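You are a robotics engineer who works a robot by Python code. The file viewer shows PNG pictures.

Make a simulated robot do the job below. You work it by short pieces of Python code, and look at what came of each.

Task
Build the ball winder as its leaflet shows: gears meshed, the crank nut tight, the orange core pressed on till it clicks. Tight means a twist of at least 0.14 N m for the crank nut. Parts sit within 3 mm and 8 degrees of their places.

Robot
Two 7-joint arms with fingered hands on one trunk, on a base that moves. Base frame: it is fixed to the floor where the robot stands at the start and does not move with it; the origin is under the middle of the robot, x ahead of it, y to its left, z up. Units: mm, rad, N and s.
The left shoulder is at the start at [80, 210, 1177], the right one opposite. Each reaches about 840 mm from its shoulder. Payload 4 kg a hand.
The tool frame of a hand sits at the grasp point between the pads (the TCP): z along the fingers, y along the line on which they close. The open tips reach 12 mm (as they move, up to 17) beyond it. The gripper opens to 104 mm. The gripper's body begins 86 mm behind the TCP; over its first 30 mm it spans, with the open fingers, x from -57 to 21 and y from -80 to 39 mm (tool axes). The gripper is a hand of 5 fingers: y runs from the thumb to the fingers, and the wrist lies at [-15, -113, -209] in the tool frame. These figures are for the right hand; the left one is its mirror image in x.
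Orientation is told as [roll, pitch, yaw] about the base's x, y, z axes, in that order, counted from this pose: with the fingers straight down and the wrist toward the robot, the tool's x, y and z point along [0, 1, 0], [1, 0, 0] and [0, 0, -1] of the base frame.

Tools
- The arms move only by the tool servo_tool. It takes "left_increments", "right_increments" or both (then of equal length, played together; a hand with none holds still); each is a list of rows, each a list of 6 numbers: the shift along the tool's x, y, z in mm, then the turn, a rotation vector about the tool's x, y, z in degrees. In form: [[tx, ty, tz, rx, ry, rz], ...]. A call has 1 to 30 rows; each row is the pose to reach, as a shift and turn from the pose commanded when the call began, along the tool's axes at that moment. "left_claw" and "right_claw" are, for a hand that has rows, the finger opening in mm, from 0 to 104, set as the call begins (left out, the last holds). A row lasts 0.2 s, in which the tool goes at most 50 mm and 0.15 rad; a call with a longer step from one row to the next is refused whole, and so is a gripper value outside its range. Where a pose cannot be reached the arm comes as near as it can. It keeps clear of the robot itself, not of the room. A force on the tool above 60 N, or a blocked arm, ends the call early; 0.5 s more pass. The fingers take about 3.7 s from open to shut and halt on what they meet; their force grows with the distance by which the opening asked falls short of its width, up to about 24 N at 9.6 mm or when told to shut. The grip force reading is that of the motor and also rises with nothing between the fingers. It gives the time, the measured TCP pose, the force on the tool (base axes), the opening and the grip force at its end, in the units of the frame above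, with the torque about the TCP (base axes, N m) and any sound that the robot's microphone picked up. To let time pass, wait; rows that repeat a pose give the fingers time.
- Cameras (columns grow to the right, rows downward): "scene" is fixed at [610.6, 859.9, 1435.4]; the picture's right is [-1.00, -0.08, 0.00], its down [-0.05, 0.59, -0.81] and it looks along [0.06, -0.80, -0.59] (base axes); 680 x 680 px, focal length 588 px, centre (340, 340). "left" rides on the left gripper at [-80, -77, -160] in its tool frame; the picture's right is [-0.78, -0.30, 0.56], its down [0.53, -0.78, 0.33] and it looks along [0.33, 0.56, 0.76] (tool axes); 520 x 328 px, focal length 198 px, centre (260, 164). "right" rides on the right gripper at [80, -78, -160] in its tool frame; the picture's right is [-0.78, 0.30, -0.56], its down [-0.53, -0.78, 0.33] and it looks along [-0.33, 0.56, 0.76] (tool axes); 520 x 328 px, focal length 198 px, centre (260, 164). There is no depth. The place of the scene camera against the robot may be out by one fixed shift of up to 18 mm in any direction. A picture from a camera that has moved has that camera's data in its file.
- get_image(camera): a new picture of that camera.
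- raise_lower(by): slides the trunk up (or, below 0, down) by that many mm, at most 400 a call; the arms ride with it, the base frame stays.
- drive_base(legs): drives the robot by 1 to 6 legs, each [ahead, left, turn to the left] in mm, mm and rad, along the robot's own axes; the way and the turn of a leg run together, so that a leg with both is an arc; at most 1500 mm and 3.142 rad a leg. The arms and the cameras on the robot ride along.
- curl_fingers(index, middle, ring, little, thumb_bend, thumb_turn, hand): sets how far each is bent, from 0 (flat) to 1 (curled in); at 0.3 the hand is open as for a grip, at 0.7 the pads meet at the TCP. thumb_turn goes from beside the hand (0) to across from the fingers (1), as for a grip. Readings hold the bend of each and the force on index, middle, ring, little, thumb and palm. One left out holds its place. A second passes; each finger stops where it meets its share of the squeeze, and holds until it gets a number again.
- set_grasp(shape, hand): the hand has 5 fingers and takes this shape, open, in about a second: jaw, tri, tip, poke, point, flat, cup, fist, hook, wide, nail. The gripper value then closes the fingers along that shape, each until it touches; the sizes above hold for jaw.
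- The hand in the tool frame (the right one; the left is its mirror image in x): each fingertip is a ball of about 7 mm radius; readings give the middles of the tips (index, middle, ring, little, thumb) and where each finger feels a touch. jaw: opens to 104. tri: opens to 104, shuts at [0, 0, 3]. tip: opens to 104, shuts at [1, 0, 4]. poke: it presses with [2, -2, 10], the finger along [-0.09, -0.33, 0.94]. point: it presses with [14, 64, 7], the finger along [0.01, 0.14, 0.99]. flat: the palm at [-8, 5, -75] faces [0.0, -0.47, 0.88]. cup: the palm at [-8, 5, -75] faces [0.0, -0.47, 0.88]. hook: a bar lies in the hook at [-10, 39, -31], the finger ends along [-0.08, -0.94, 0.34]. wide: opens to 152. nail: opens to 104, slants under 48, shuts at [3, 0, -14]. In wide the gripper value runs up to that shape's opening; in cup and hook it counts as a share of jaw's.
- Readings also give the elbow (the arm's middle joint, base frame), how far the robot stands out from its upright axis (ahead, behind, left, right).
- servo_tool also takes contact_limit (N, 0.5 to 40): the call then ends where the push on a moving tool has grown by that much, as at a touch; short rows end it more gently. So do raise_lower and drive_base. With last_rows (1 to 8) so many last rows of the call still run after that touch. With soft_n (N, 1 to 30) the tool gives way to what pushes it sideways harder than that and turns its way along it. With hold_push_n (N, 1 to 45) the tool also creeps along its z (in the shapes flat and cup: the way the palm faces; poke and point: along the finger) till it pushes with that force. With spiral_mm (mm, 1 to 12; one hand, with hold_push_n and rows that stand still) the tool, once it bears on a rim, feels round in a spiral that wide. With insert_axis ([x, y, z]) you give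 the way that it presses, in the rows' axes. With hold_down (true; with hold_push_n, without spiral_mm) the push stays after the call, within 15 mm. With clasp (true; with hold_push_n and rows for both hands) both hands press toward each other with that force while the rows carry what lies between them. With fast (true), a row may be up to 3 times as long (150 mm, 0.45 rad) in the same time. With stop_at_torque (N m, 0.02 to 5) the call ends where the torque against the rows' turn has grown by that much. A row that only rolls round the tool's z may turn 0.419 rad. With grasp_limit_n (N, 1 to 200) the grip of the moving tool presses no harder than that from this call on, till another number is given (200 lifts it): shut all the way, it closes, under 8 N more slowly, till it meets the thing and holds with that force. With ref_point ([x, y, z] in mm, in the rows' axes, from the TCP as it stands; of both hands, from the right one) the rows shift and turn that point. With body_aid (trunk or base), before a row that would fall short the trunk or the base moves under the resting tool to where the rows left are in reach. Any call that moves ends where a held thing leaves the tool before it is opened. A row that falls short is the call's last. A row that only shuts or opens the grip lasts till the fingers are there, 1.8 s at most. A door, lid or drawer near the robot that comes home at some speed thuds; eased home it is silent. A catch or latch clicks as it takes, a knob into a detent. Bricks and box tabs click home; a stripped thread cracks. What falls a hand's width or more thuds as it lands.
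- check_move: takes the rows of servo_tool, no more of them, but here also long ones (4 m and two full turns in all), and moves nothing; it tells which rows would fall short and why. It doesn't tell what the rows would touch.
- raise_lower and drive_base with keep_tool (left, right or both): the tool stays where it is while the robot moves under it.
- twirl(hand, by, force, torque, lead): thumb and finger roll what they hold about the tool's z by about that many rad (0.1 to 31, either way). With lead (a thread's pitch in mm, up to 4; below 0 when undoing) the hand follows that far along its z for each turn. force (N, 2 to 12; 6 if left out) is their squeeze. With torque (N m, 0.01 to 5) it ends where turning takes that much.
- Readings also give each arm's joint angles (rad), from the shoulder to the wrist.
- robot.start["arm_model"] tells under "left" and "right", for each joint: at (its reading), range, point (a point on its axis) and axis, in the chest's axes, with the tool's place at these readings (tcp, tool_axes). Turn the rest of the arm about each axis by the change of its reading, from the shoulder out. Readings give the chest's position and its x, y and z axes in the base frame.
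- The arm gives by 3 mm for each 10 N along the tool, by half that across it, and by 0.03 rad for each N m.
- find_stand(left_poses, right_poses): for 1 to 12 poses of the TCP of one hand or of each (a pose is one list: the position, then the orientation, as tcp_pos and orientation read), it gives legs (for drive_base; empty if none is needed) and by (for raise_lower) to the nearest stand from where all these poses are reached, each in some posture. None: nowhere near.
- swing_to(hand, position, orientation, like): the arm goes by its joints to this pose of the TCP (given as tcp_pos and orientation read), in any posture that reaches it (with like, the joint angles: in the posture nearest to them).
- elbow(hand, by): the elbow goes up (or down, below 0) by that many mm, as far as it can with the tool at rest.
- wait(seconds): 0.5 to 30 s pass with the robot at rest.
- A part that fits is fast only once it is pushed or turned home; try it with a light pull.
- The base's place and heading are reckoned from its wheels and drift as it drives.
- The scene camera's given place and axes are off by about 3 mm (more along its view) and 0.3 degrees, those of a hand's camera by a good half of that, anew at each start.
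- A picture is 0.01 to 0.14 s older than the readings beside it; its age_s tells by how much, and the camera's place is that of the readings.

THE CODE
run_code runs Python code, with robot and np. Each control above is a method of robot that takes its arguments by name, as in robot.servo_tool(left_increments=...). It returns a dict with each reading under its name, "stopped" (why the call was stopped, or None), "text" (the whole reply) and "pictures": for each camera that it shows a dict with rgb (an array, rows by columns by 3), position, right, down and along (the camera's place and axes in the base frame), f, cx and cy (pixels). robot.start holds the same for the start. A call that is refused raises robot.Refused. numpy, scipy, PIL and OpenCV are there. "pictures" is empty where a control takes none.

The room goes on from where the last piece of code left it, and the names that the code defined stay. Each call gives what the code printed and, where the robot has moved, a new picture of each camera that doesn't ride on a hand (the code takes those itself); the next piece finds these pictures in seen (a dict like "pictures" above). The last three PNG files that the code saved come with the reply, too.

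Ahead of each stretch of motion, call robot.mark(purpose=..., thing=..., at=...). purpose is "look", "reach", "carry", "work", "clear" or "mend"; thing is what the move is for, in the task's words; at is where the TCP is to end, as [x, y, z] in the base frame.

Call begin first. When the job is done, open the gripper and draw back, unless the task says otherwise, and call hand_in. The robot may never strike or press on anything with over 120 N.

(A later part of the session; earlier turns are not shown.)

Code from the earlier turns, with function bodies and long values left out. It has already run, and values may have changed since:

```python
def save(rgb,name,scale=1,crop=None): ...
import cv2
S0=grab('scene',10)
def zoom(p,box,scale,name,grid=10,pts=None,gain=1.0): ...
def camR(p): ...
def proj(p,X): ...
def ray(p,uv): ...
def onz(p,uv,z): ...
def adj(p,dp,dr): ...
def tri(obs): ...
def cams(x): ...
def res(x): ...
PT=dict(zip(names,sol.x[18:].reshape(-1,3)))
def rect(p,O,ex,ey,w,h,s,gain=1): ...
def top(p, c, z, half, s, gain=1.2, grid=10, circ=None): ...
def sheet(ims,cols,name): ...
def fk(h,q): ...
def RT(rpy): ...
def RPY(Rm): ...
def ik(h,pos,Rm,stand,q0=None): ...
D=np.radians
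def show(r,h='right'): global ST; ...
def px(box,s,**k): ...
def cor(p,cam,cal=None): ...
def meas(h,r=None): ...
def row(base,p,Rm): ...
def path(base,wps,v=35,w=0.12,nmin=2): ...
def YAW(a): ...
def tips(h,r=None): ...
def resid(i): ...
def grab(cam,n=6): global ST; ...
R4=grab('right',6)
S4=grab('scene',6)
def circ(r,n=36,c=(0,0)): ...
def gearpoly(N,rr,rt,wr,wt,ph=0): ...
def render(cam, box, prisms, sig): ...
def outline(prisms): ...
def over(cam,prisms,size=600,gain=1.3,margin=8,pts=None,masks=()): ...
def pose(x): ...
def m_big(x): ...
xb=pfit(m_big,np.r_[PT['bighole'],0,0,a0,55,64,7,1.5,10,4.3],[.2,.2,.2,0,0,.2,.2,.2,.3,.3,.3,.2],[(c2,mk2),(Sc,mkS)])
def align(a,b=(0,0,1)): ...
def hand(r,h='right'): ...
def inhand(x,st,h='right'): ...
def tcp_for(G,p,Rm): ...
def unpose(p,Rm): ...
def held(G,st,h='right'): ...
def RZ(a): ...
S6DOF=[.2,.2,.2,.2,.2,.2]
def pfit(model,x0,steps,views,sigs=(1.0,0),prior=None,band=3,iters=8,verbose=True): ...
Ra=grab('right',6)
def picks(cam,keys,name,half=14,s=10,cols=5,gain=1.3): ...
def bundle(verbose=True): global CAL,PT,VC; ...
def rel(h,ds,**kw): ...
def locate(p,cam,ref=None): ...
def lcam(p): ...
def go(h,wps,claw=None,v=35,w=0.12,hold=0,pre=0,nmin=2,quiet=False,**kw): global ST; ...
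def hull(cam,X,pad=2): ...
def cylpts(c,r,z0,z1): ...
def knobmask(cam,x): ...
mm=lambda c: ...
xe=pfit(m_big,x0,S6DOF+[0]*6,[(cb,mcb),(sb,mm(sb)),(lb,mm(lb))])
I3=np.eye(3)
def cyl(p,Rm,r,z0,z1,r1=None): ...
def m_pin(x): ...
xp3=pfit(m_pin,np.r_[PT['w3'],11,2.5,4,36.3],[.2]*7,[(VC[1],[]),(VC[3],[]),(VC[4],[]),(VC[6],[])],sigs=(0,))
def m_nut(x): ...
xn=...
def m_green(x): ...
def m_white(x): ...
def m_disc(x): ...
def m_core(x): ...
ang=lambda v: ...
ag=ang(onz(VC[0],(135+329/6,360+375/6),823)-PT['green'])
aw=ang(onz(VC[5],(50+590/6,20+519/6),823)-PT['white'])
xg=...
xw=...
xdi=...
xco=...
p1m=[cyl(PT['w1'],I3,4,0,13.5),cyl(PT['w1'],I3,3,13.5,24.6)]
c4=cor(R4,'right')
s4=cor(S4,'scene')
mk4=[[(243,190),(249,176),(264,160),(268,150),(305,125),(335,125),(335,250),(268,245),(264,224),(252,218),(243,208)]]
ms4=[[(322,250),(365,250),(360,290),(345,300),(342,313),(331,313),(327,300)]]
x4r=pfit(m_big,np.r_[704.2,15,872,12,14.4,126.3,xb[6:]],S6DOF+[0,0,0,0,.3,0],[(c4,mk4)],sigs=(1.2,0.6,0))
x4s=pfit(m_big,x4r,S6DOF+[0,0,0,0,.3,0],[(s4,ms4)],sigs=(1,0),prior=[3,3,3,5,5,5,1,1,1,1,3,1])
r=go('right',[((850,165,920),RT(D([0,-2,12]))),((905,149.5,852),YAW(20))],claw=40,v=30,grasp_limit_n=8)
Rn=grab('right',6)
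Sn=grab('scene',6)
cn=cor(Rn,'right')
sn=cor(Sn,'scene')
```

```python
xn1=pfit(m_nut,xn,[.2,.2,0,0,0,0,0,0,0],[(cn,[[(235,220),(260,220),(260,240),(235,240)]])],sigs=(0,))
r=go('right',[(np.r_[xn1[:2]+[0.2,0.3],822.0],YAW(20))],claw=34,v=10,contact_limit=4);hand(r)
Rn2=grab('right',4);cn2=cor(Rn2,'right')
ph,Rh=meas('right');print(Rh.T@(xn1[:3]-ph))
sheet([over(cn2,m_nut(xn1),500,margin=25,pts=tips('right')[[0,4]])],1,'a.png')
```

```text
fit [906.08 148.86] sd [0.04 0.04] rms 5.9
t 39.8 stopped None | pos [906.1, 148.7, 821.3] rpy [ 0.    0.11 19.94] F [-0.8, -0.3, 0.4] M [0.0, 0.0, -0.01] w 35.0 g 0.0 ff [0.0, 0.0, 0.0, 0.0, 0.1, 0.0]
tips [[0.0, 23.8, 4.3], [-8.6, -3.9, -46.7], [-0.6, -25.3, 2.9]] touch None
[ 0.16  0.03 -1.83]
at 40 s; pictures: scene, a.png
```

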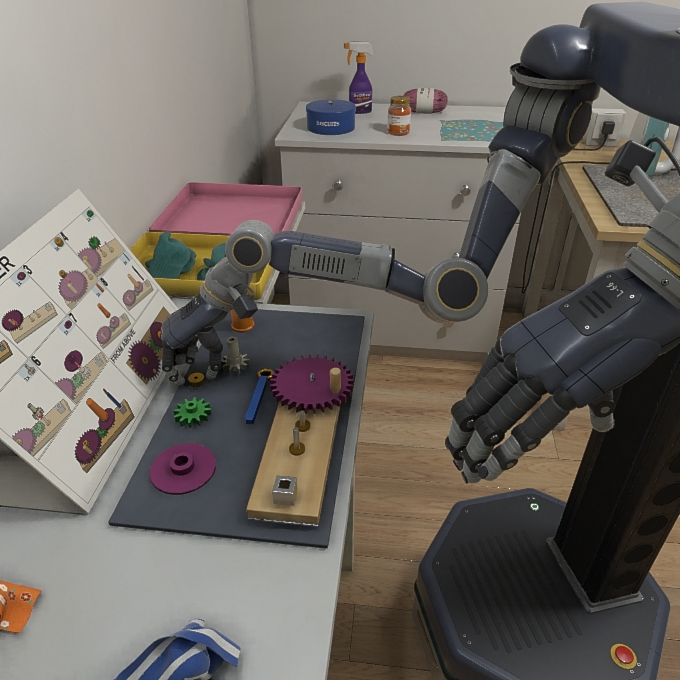

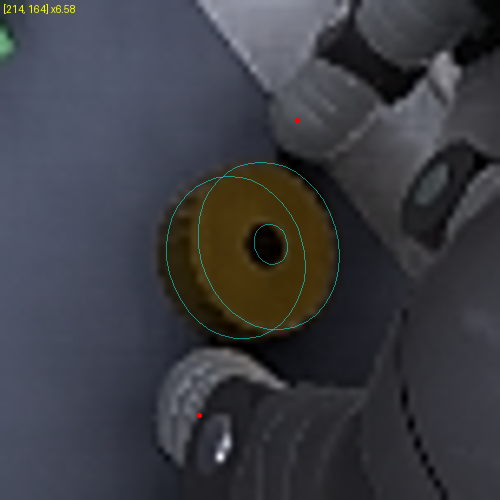

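```python
r=robot.servo_tool(right_increments=[[0]*6]*4,right_claw=0,grasp_limit_n=9);show(r);hand(r)
if r.get('right_touch') and r['right_width']>15:
    robot.mark(purpose='carry',thing='crank nut',at=[713,173.5,872])
    ph,Rh=meas('right')
    r=go('right',[(ph+[0,0,25],Rh),(ph+[-25,5,68],YAW(24)),((760,170,900),YAW(40)),((713.4,173.5,880),YAW(45))],v=18,w=0.08);hand(r)
Rn=grab('right',8);Sn=grab('scene',8);cn=cor(Rn,'right');sn=cor(Sn,'scene')
ph,Rh=meas('right');x0=np.r_[ph+[0,0,1.5],xn[3:]]
sheet([over(c,m_nut(x0),700,margin=35,pts=list(tips('right')[[0,4]])+[PT['p1']],gain=1.6) for c in(cn,sn)],2,'a.png')
```

```text
t 41.7 stopped None | pos [906.0, 148.7, 821.3] rpy [ 0.    0.11 19.94] F [0.1, -0.5, 0.3] M [0.01, 0.01, 0.02] w 21.3 g 9.0 ff [7.6, 0.0, 0.0, 0.1, 7.5, 0.0]
tips [[1.5, 16.7, 4.0], [-8.4, -3.6, -55.8], [-0.3, -17.7, 3.1]] touch [[2.1, 13.1, 4.6], None, None, None, [1.8, -12.0, 3.1]]
t 45.4 stopped None | pos [712.7, 172.9, 879.8] rpy [-0.17  0.   44.81] F [0.5, 0.9, -0.7] M [-0.02, -0.01, 0.01] w 21.2 g 8.3 ff [7.5, 0.0, 0.0, 0.0, 7.4, 0.1]
tips [[1.5, 16.7, 4.0], [-7.4, -2.7, -58.7], [-0.3, -17.7, 3.1]] touch [[2.5, 12.8, 4.0], None, None, None, [2.5, -12.3, 3.4]]
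at 45 s; pictures: scene, a.png
```

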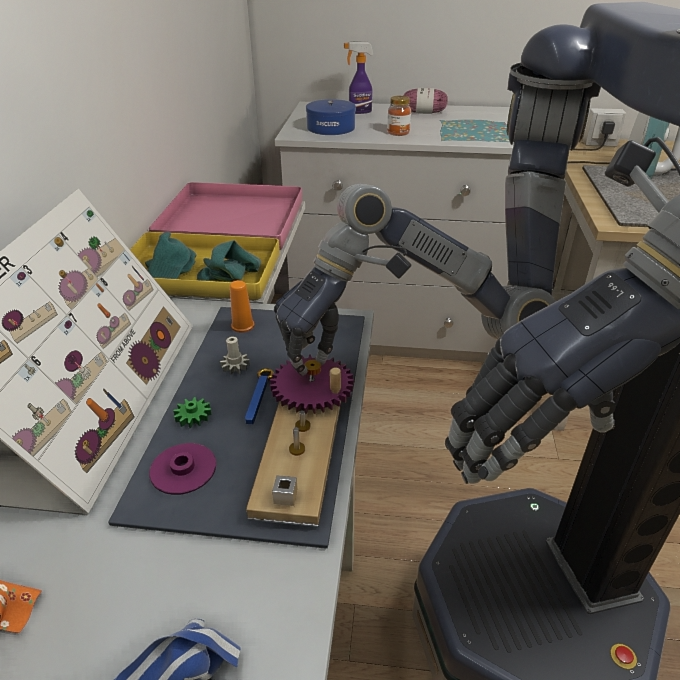

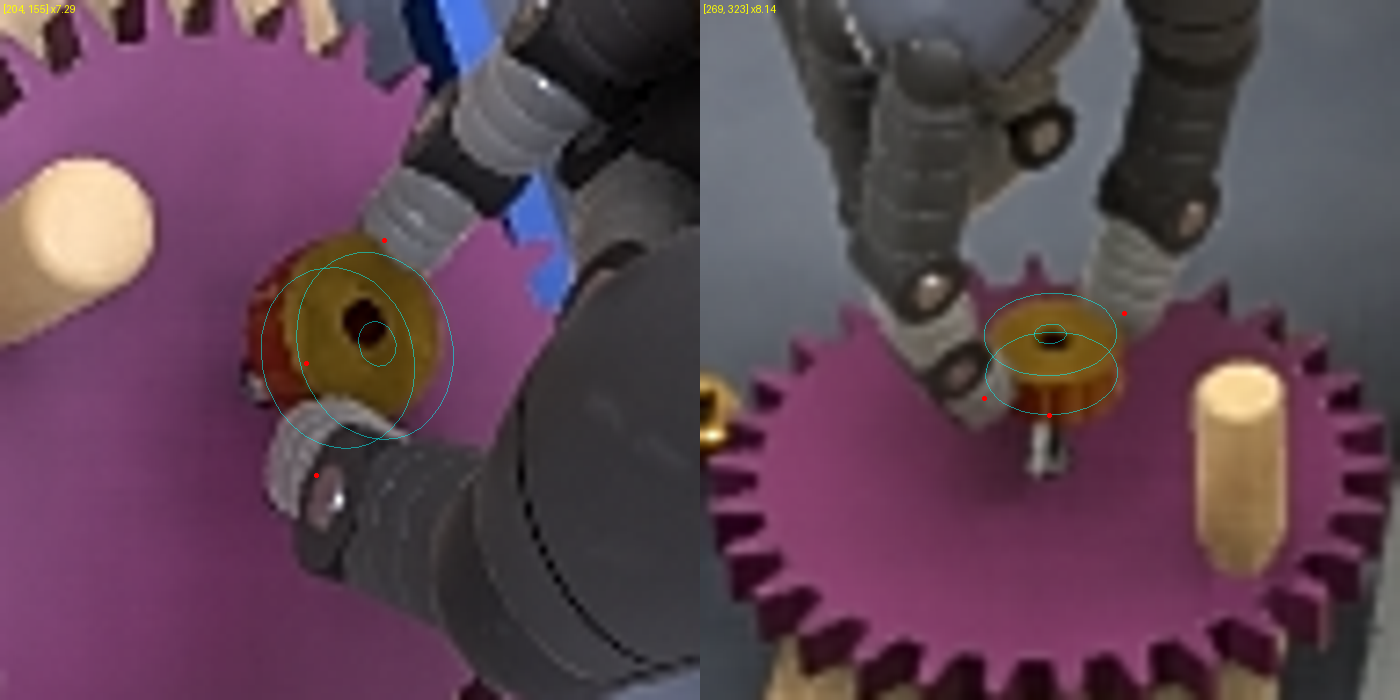

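```python
def shift(A,B,box):
    a=np.float32(A['rgb'].mean(-1))[box[1]:box[3],box[0]:box[2]];b=np.float32(B['rgb'].mean(-1))[box[1]:box[3],box[0]:box[2]]
    Wm=np.eye(2,3,dtype=np.float32);cc,Wm=cv2.findTransformECC(a,b,Wm,cv2.MOTION_TRANSLATION,(3,100,1e-6),None,1);return round(cc,3),Wm[:,2]
print('board',shift(S0,Sn,(240,465,330,530)),shift(S0,Sn,(280,425,320,460)))
HM=[[(236,184),(252,182),(264,160),(268,150),(305,120),(400,120),(400,280),(262,262),(243,236),(236,215)]]
mcn=HM+[knobmask(cn,xe),[(255,120),(280,120),(290,200),(258,165)]]
xe1=pfit(m_big,xe,[.2,.2,.2,0,0,.2]+[0]*6,[(cn,mcn)])
dcam=np.r_[PT['w1'][:2],850.7]-xe1[:3];print(dcam)
cn_=adj(cn,dcam,[0,0,0])
hn=tri([(cn_,(204+362/7.29,155+321/7.29)),(sn,(269+352/8.14,323+339/8.14))]);print(hn)
mn=[[(252,180),(275,170),(270,190),(263,194),(254,189)],[(240,213),(247,208),(256,209),(264,216),(262,230),(240,230)]]
msn=[[(295,355),(303,360),(307.5,369),(307,378),(295,378)],[(315,352),(326,352),(326,365),(320,364),(316,360)]]
xh=pfit(m_nut,np.r_[hn,0,0,0,12.2,11,2.9],[.2,.2,.2,.5,.5,0,.2,.2,0],[(cn_,mn),(sn,msn)],sigs=(0,))
print(inhand(xh,Rn['st'])[0])
sheet([over(c,m_nut(xh),450,margin=8,pts=[PT['p1']],gain=1.6) for c in(cn_,sn)]+[over(cn,m_big(xe1),450,masks=mcn)],3,'a.png')
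```

```text
board (0.984, array([ 0.08, -0.08], dtype=float32)) (0.978, array([ 0.09, -0.05], dtype=float32))
fit [713.63 173.   850.59  -0.18  -0.15 147.77] sd [0.07 0.03 0.13 0.03] rms 10.2
[-0.31  0.55  0.11]
[711.36 176.65 882.55]
fit [711.01 176.44 882.13  -0.07  -0.37   0.    11.95   8.98] sd [0.09 0.06 0.12 0.69 0.69 0.08 0.24] rms 5.9
[ 3.7   1.3  -2.35]
at 45 s; pictures: a.png
```

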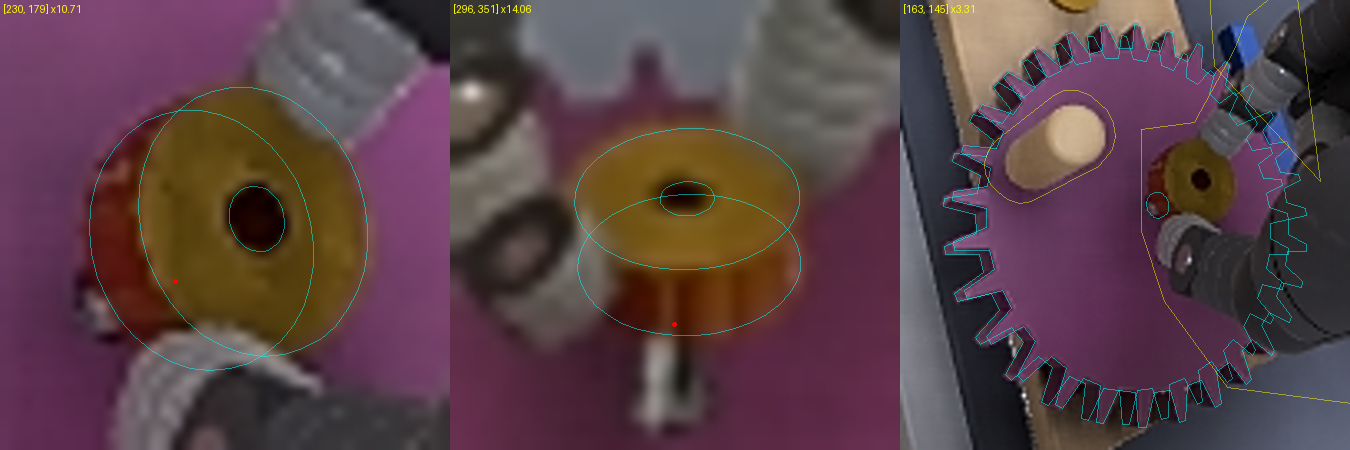

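```python
Gn=inhand(xh,Rn['st'])
def mv(masks,d): return [[(a+d[0],b+d[1]) for a,b in m] for m in masks]
def look_nut(showit=True):
    global Rn,Sn,cn,sn,xq
    Rn=grab('right',6);Sn=grab('scene',6);cn=cor(Rn,'right');sn=cor(Sn,'scene')
    x1=pfit(m_big,xe1,[.2,.2,.2,0,0,.2]+[0]*6,[(cn,HM+[knobmask(cn,xe1),mcn[2]])],verbose=False)
    d=np.r_[PT['w1'][:2],850.7]-x1[:3];cn=adj(cn,d,[0,0,0]);print('cam shift',d,'gear angle',x1[5])
    x0=np.r_[held(Gn,Rn['st']),xh[6:]];x0[:3]+=d-dcam
    xq=pfit(m_nut,x0,[.2,.2,.2,.5,.5,0,0,0,0],[(cn,mn),(sn,mv(msn,proj(sn,x0[:3])-proj(sn,xh[:3])))])
    if showit: sheet([over(c,m_nut(xq),450,margin=10,pts=[PT['p1']],gain=1.6) for c in(cn,sn)],2,'a.png')
r=rel('right',[(2.2,-3.0,-3),(2.2,-3.0,-6)],v=3)
look_nut()
```

```text
t 46.7 stopped None | pos [715.7, 169.6, 872.8] rpy [-0.17  0.   44.81] F [0.1, -0.3, -0.4] M [0.01, 0.02, 0.02] w 20.2 g 3.9 ff [3.1, 0.0, 0.0, 0.0, 3.1, 0.0]
cam shift [-0.25  0.22 -0.91] gear angle 147.777112007274
fit [713.9  173.22 876.39  -2.16  -0.09] sd [0.09 0.05 0.12 0.56 0.5 ] rms 5.1
at 47 s; pictures: scene, a.png
```

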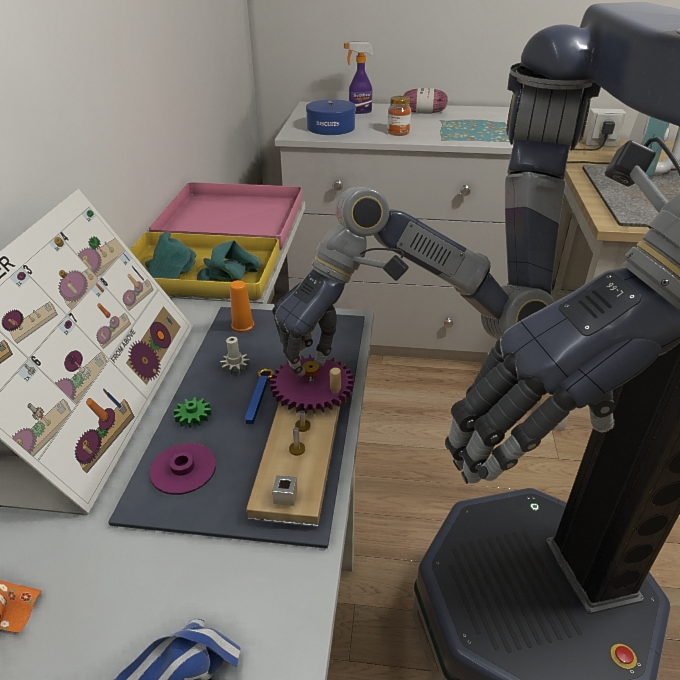

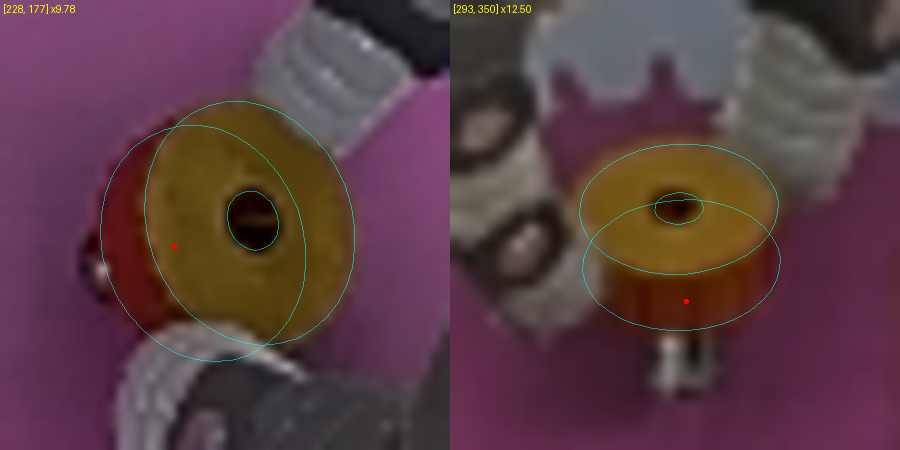

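```python
r=rel('right',[(-0.4,0.4,-1.5),(-0.4,0.4,-6.5)],v=1.2,contact_limit=1.8);hand(r)
look_nut()
```

```text
t 49.1 stopped stopped in row 8 (right hand): the force on the tool changed by as much as was asked; the commanded pose now lies on the row's line, as far along as the tool got | pos [715.6, 170.8, 866.4] rpy [-0.17  0.   44.81] F [1.1, 1.1, -0.9] M [-0.01, 0.0, -0.01] w 20.0 g 4.2 ff [3.5, 0.0, 0.0, 0.1, 2.5, 0.1]
tips [[0.5, 17.2, 2.7], [-8.1, -2.7, -54.8], [0.6, -16.9, 3.1]] touch [[1.1, 13.3, 4.4], None, None, None, [2.5, -11.2, 2.7]]
cam shift [ 0.41  0.32 -0.15] gear angle 147.8512554937353
fit [712.91 173.86 868.8   -1.14  -1.12] sd [0.09 0.06 0.12 0.57 0.56] rms 5.0
at 49 s; pictures: scene, a.png
```

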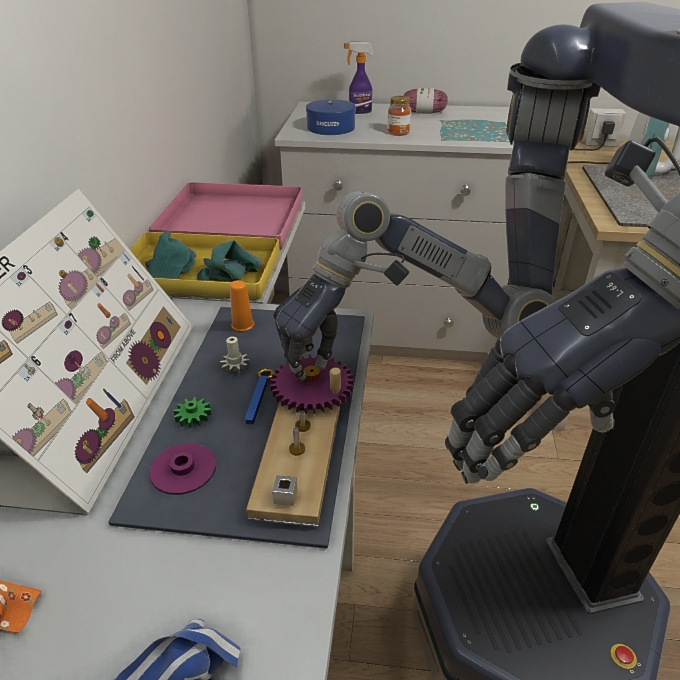

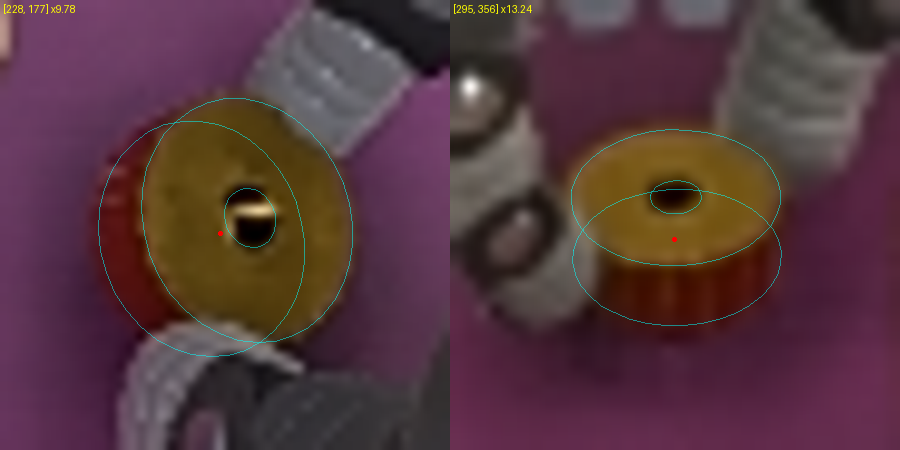

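```python
robot.mark(purpose='work',thing='crank nut',at=[714,172.5,862])
r=rel('right',[(0.4,0.3,0)],nmin=2,hold=3,hold_push_n=2);hand(r)
print(r['text'].split('t:')[0])
look_nut()
```

```text
t 50.8 stopped None | pos [714.6, 170.6, 866.1] rpy [-0.17 -0.06 44.81] F [0.0, 0.2, 2.0] M [0.03, 0.01, -0.02] w 20.3 g 3.7 ff [4.2, 0.0, 0.0, 0.0, 3.4, 0.0]
tips [[0.1, 17.4, 3.3], [-8.2, -1.9, -57.8], [0.4, -18.2, 3.7]] touch [[1.3, 11.0, 3.9], None, None, None, [2.3, -12.5, 2.6]]

cam shift [-0.51  1.27 -0.68] gear angle 147.8091857237987
fit [712.99 174.01 868.94  -1.05  -0.55] sd [0.08 0.05 0.1  0.52 0.53] rms 4.6
at 51 s; pictures: scene, a.png
```

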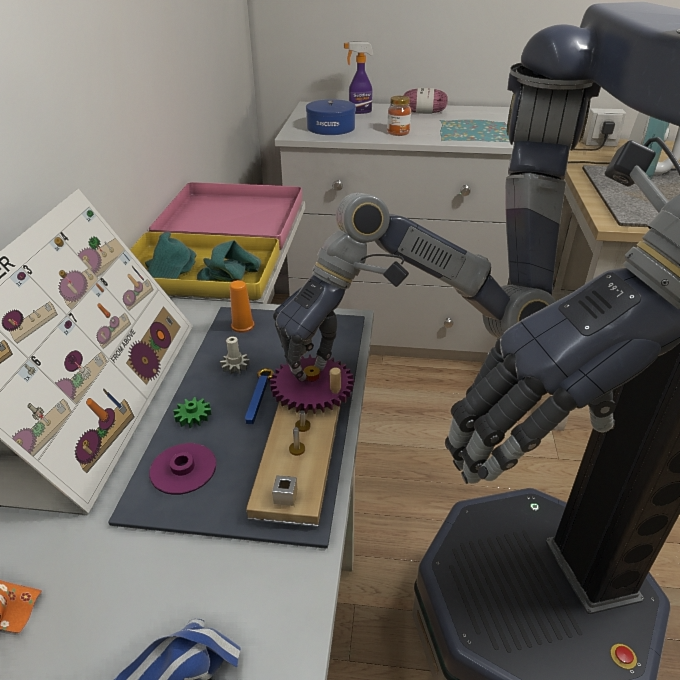

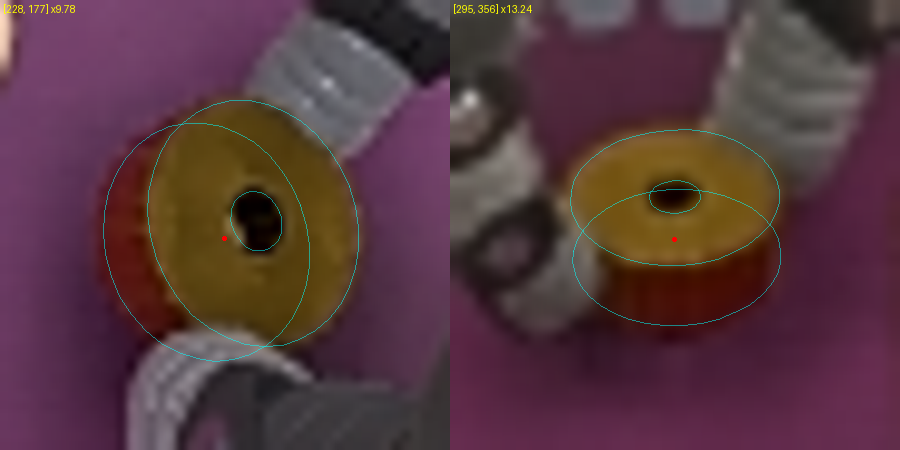

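```python
def extra(r):
    known=('left_','right_','t:','trunk','robot x','stands','chest')
    print([l for l in r['text'].split('\n') if not l.startswith(known)])
r=robot.twirl(hand='right',by=6.28,force=6,lead=1.5);show(r);hand(r);extra(r)
def look_nut2(z):
    global Rn,Sn,cn,sn,xq,xe1
    Rn=grab('right',6);Sn=grab('scene',6);cn=cor(Rn,'right');sn=cor(Sn,'scene')
    x1=pfit(m_big,xe1,[.2,.2,.2,0,0,.2]+[0]*6,[(cn,HM+[knobmask(cn,xe1),mcn[2]])],verbose=False)
    d=np.r_[PT['w1'][:2],850.7]-x1[:3];cn=adj(cn,d,[0,0,0]);print('cam shift',d,'gear angle',x1[5])
    x0=np.r_[713.1,173.8,z,0,0,0,xh[6:]]
    xq=pfit(m_nut,x0,[.2,.2,.2,.5,.5,0,0,0,0],[(cn,mn),(sn,mv(msn,proj(sn,x0[:3])-proj(sn,xh[:3])))])
    print('in hand',inhand(np.r_[xq[:3]-d,xq[3:]],Rn['st'])[0])
    sheet([over(c,m_nut(xq),450,margin=14,pts=[PT['p1']],gain=1.6) for c in(cn,sn)],2,'a.png')
look_nut2(867.5)
```

```text
t 69.4 stopped None | pos [714.6, 170.0, 864.2] rpy [-0.17  0.   44.81] F [1.1, 0.3, 0.4] M [0.03, 0.03, -0.01] w 28.9 g 0.1 ff [0.1, 0.1, 0.1, 0.0, 0.1, 0.0]
tips [[6.1, 20.9, 4.7], [-7.6, -3.0, -50.7], [-5.4, -20.0, 3.9]] touch None
['fingers rolled: 6.283', 'strokes: 9']
cam shift [-0.38  0.96 -1.7 ] gear angle 147.82439020537325
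fit [712.86 173.94 867.69  -2.06  -0.58] sd [0.08 0.05 0.11 0.49 0.51] rms 4.9
in hand [ 3.06  1.13 -5.2 ]
at 69 s; pictures: scene, a.png
```

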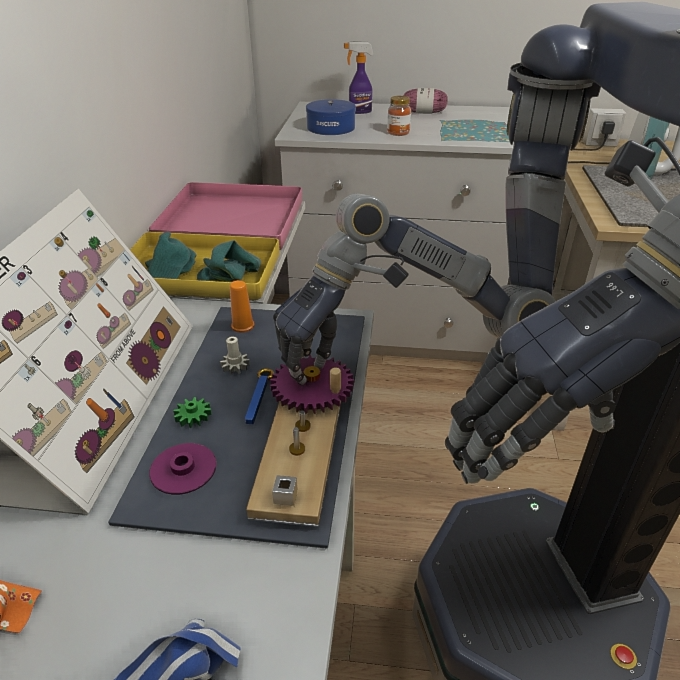

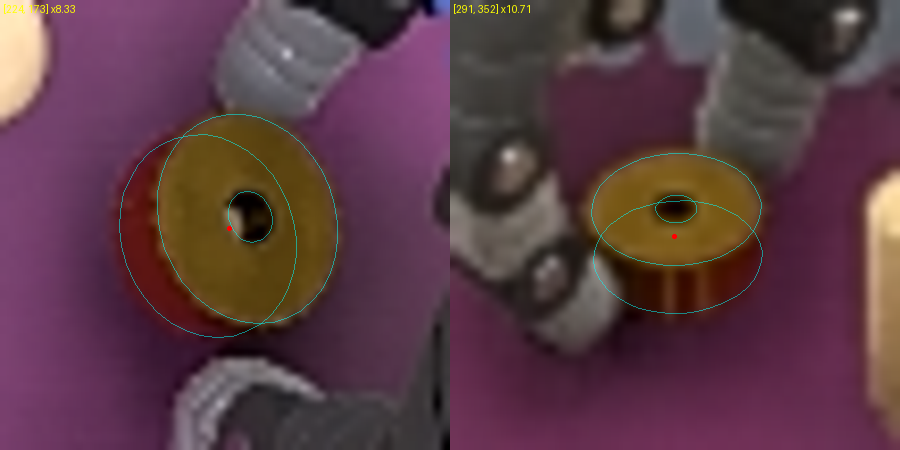

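```python
r=robot.servo_tool(right_increments=[[1.2,0.3,-1.6,0,0,0],[2.3,0.6,-3.0,0,0,0]]);show(r)
r=robot.twirl(hand='right',by=20,force=7,lead=1.25,torque=0.2);show(r);hand(r);extra(r)
look_nut2(864)
```

```text
t 70.2 stopped None | pos [715.7, 173.1, 866.1] rpy [-0.17  0.   44.81] F [0.2, 0.0, 0.0] M [-0.02, -0.01, 0.0] w 30.6 g 0.0 ff [0.0, 0.0, 0.0, 0.1, 0.1, 0.1]
t 134.7 stopped the twist at the wrist rose to the torque asked for | pos [687.5, 184.0, 859.7] rpy [  -1.66    1.03 -165.76] F [-2.3, 2.3, 0.6] M [0.01, -0.01, 0.05] w 36.2 g 0.2 ff [0.2, 0.0, 0.1, 0.0, 3.1, 0.0]
tips [[-0.6, 24.8, 4.3], [-8.6, -3.4, -48.2], [-1.0, -26.5, 3.4]] touch [None, None, None, None, [4.6, -32.1, -0.7]]
['fingers rolled: 16.232', 'strokes: 21', 'stopped: the twist at the wrist rose to the torque asked for']
cam shift [-2.72  0.47  4.32] gear angle 149.03113150159012
fit [715.59 176.61 861.89  16.5   -5.58] sd [0.12 0.12 0.27 1.2  1.26] rms 9.0
in hand [ 15.27 -27.89   2.19]
at 135 s; pictures: scene, a.png
```

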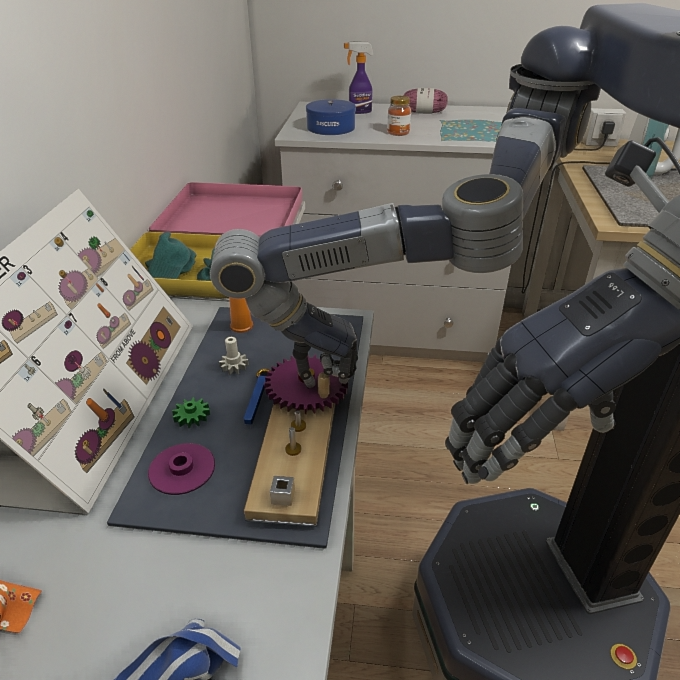

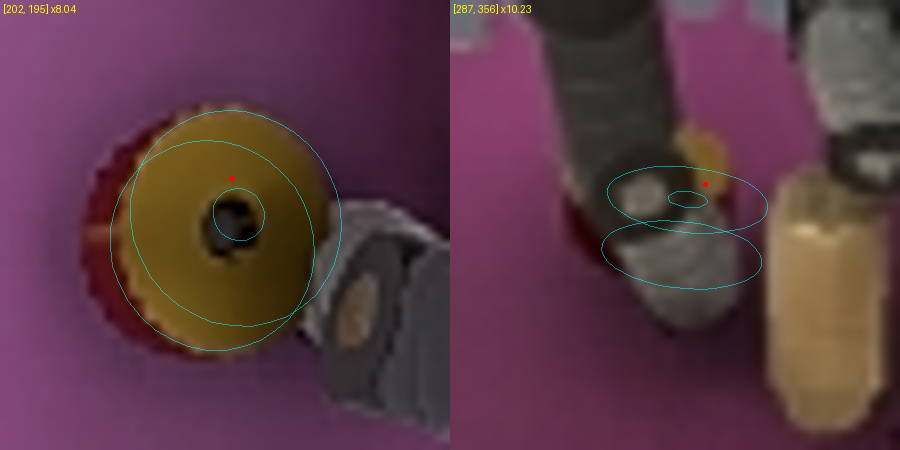

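```python
print(r['text'])
print('board',shift(S0,Sn,(240,465,330,530)),'disc',shift(S0,Sn,(140,435,225,500)),'mat',shift(S0,Sn,(100,505,160,540)),'leaflet',shift(S0,Sn,(20,300,120,450)))
zoom(Rn,(0,0,520,328),2.6,'r.png',grid=50,pts=[proj(cor(Rn,'right'),v) for v in PT.values()],gain=1.2)
zoom(Sn,(200,270,390,540),4.5,'a.png',grid=20,pts=[proj(sn,v) for v in PT.values()],gain=1.3)
```

```text
t: 134.7
left_tcp_pos: [494.6, 527.1, 1106.8]
left_orientation: [-0.003, 0.003, 0.295]
left_force: [0.2, 0.5, -0.5]
left_mean force: [-0.07, 0.01, 0.14]
left_moment: [-0.01, 0.03, 0.0]
left_width: 103.6
left_grasp_force: 0.1
left_shape: jaw
left_bend: [0.3, 0.3, 0.3, 0.3, 0.3, 0.97]
left_finger forces: [0.0, 0.1, 0.0, 0.0, 0.1, 0.1]
left_fingertips: [[-6.2, 58.3, 3.4], [10.6, 59.6, 4.0], [27.8, 60.4, -0.1], [43.7, 57.2, -19.2], [-0.3, -59.5, 1.9]]
left_joint angles: [1.279, 1.283, -0.602, 2.114, 1.349, -2.014, 0.485]
left_elbow: [238.8, 611.6, 1072.9]
right_tcp_pos: [687.5, 184.0, 859.7]
right_orientation: [-0.029, 0.018, -2.893]
right_force: [-2.3, 2.3, 0.6]
right_mean force: [-1.8, 0.88, 1.21]
right_moment: [0.01, -0.01, 0.05]
right_width: 36.2
right_grasp_force: 0.2
right_shape: tip
right_bend: [0.56, 0.93, 0.95, 0.96, 0.56, 1.0]
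right_finger forces: [0.2, 0.0, 0.1, 0.0, 3.1, 0.0]
right_fingertips: [[-0.6, 24.8, 4.3], [-8.6, -3.4, -48.2], [-24.3, -6.8, -56.0], [-35.9, -7.2, -62.3], [-1.0, -26.5, 3.4]]
right_touch: [-, -, -, -, [4.6, -32.1, -0.7]]
right_joint angles: [-0.792, 1.403, 1.686, 0.946, -1.553, -2.007, 3.002]
right_elbow: [498.7, 201.6, 1127.5]
trunk travel left (down, up): [-550.0, 290.0]
robot x, y, heading: [237.5, 105.0, 0.295]
stands out: [617.0, 270.0, 560.0, 299.0]
chest position: [238.6, 109.0, 1174.4]
chest axes: [[0.9567, 0.2909, -0.0021], [-0.2909, 0.9567, -0.002], [0.0014, 0.0025, 1.0]]
fingers rolled: 16.232
strokes: 21
stopped: the twist at the wrist rose to the torque asked for
board (0.954, array([-2.74,  0.17], dtype=float32)) disc (0.9, array([-1.28,  0.12], dtype=float32)) mat (0.971, array([-1.36,  0.16], dtype=float32)) leaflet (0.98, array([ 0.01, -0.01], dtype=float32))
at 135 s; pictures: r.png, a.png
```

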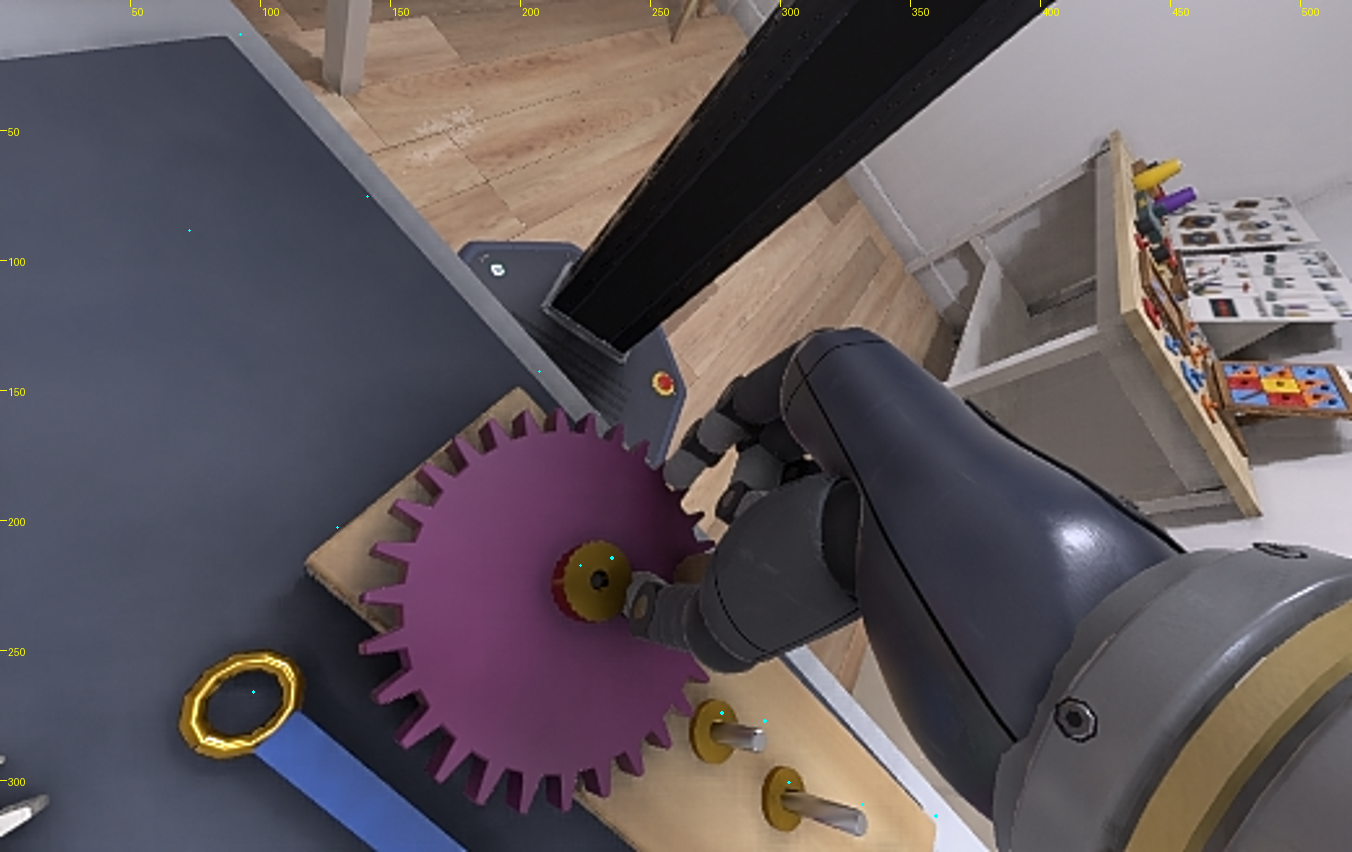

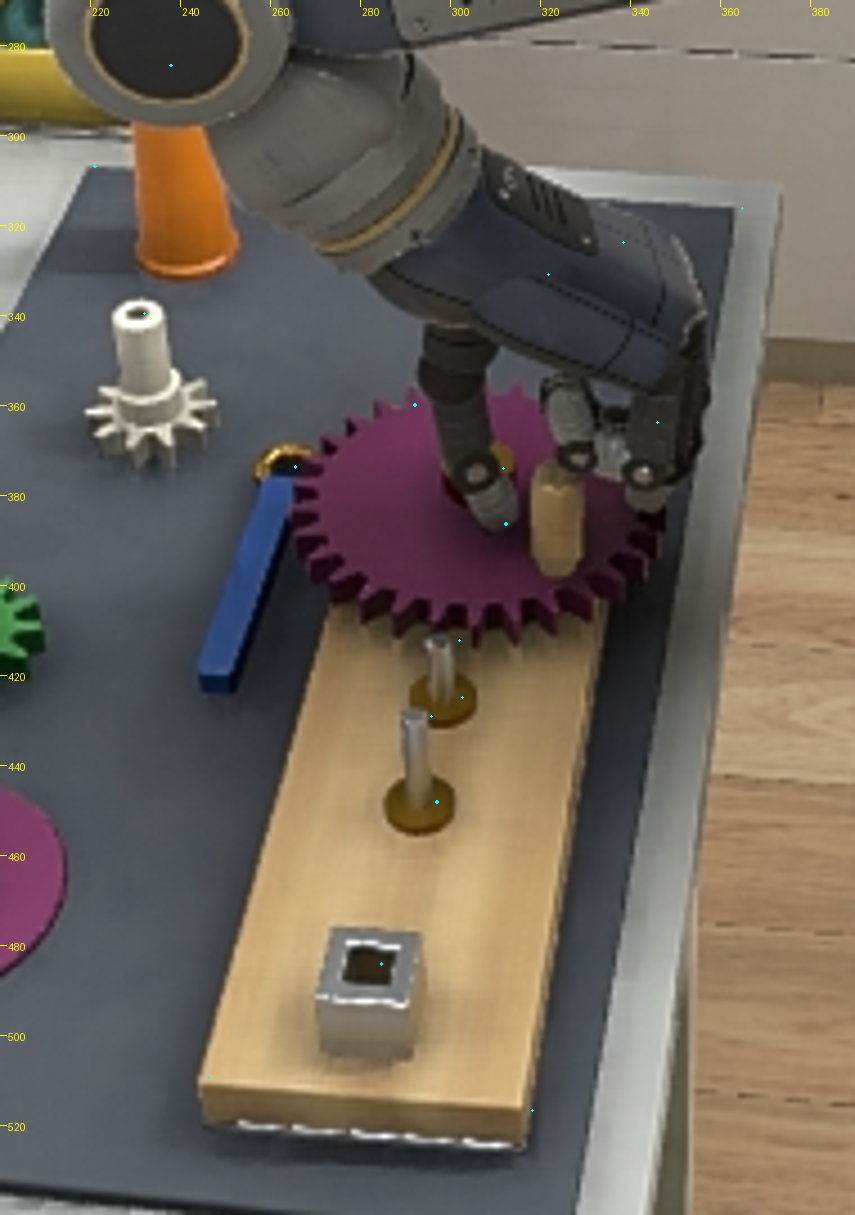

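```python
Rx_,Sx_=Rn,Sn
ph,Rh=meas('right');print(tips('right'))
print(robot.check_move(right_increments=[[0]*6])['text'])
base=(ph,Rh)
seq=[(ph+[-1,1,6],-165),(ph+[-1,1,18],-163),(ph+[0,1,32],-160),(ph+[4,0,44],-155),((700,180,910),-148),((712,176,912),-140)]+[((721,174,912),a) for a in np.arange(-131.6,50,8.4)]
rows=[row(base,p,YAW(a)) for p,a in seq];print(len(rows))
print(robot.check_move(right_increments=rows)['text'])
```

```text
[[663.36 178.62 854.97]
 [688.18 191.6  908.18]
 [687.52 207.39 916.49]
 [684.99 218.52 923.13]
 [712.97 191.6  856.81]]
every row is in reach
right fingertips at the last pose, as now bent (base frame): [[665.0, 176.0, 855.0], [689.0, 189.0, 908.0], [688.0, 205.0, 917.0], [686.0, 217.0, 923.0], [714.0, 190.0, 857.0]]
28
right hand would fall short: row 1, 25, 26, 27, 28 (row 1: joint 6, 7 at its end (1 is at the shoulder); short by 3.0 mm and 0.017 rad; another posture of the arm reaches the last pose; with body_aid the robot looks for a place from which the rows are in reach)
right fingertips at the last pose, as now bent (base frame): [[739.0, 189.0, 908.0], [725.0, 164.0, 960.0], [733.0, 150.0, 968.0], [741.0, 141.0, 974.0], [703.0, 152.0, 909.0]]
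at 135 s; pictures: scene
```

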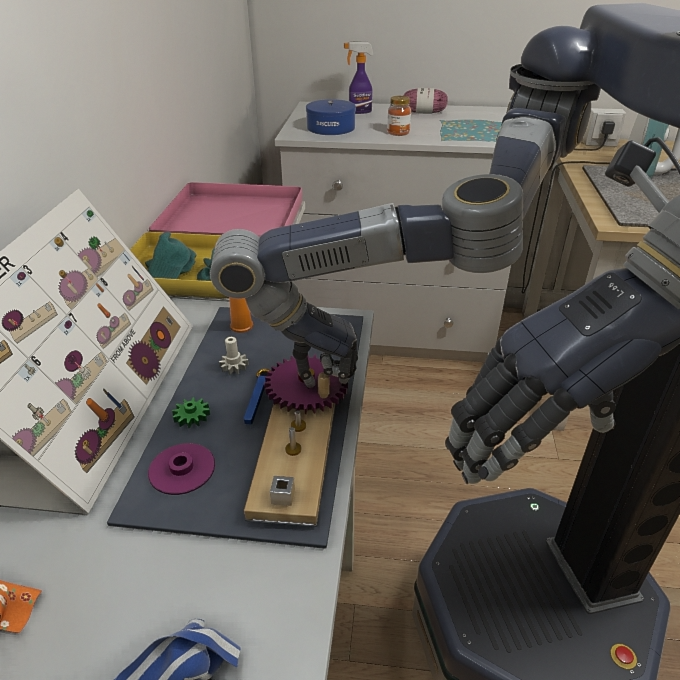

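```python
nut0=onz(cor(Rx_,'right'),(230.6,223.3),865);print(nut0)
robot.mark(purpose='mend',thing='crank nut',at=[721,174,912])
seq=[(ph+[-2,3,7],Rh),(ph+[-2,3,19],YAW(-163)),(ph+[-1,2,33],YAW(-160)),(ph+[4,0,45],YAW(-155)),((700,180,911),YAW(-148)),((712,176,913),YAW(-140))]+[((721,175,913),YAW(a)) for a in np.arange(-131.6,0,8.4)]+[((721,175,913),YAW(-1))]
rows=[row(base,p,Rm) for p,Rm in seq]
r=robot.servo_tool(right_increments=rows);show(r);hand(r);extra(r)
print(r['right_joint angles'],r['right_elbow'],r['chest position'],[l for l in r['text'].split('\n') if 'allow' in l])
Rn=grab('right',8);Sn=grab('scene',8);Ln=grab('left',6);cn=cor(Rn,'right');sn=cor(Sn,'scene')
zoom(Rn,(0,0,520,328),2.6,'r.png',grid=50,pts=[proj(cn,v) for v in PT.values()],gain=1.2)
```

```text
[722.86 173.55 865.  ]
t 139.8 stopped None | pos [722.0, 172.1, 913.4] rpy [-0.29  0.   -1.09] F [0.1, 0.3, 0.4] M [-0.02, 0.01, -0.01] w 34.9 g 0.1 ff [0.0, 0.0, 0.0, 0.1, 0.0, 0.1]
tips [[-0.6, 24.8, 4.3], [-8.6, -3.4, -48.2], [0.0, -25.3, 3.1]] touch None
["right joints allow a turn about the tool's z of: [2.793, -3.142]"]
[-1.407, 1.545, 1.744, 1.845, -1.388, -0.771, -0.185] [315.6, 222.1, 1171.4] [238.0, 107.7, 1172.7] ["right joints allow a turn about the tool's z of: [2.793, -3.142]"]
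at 140 s; pictures: scene, r.png
```

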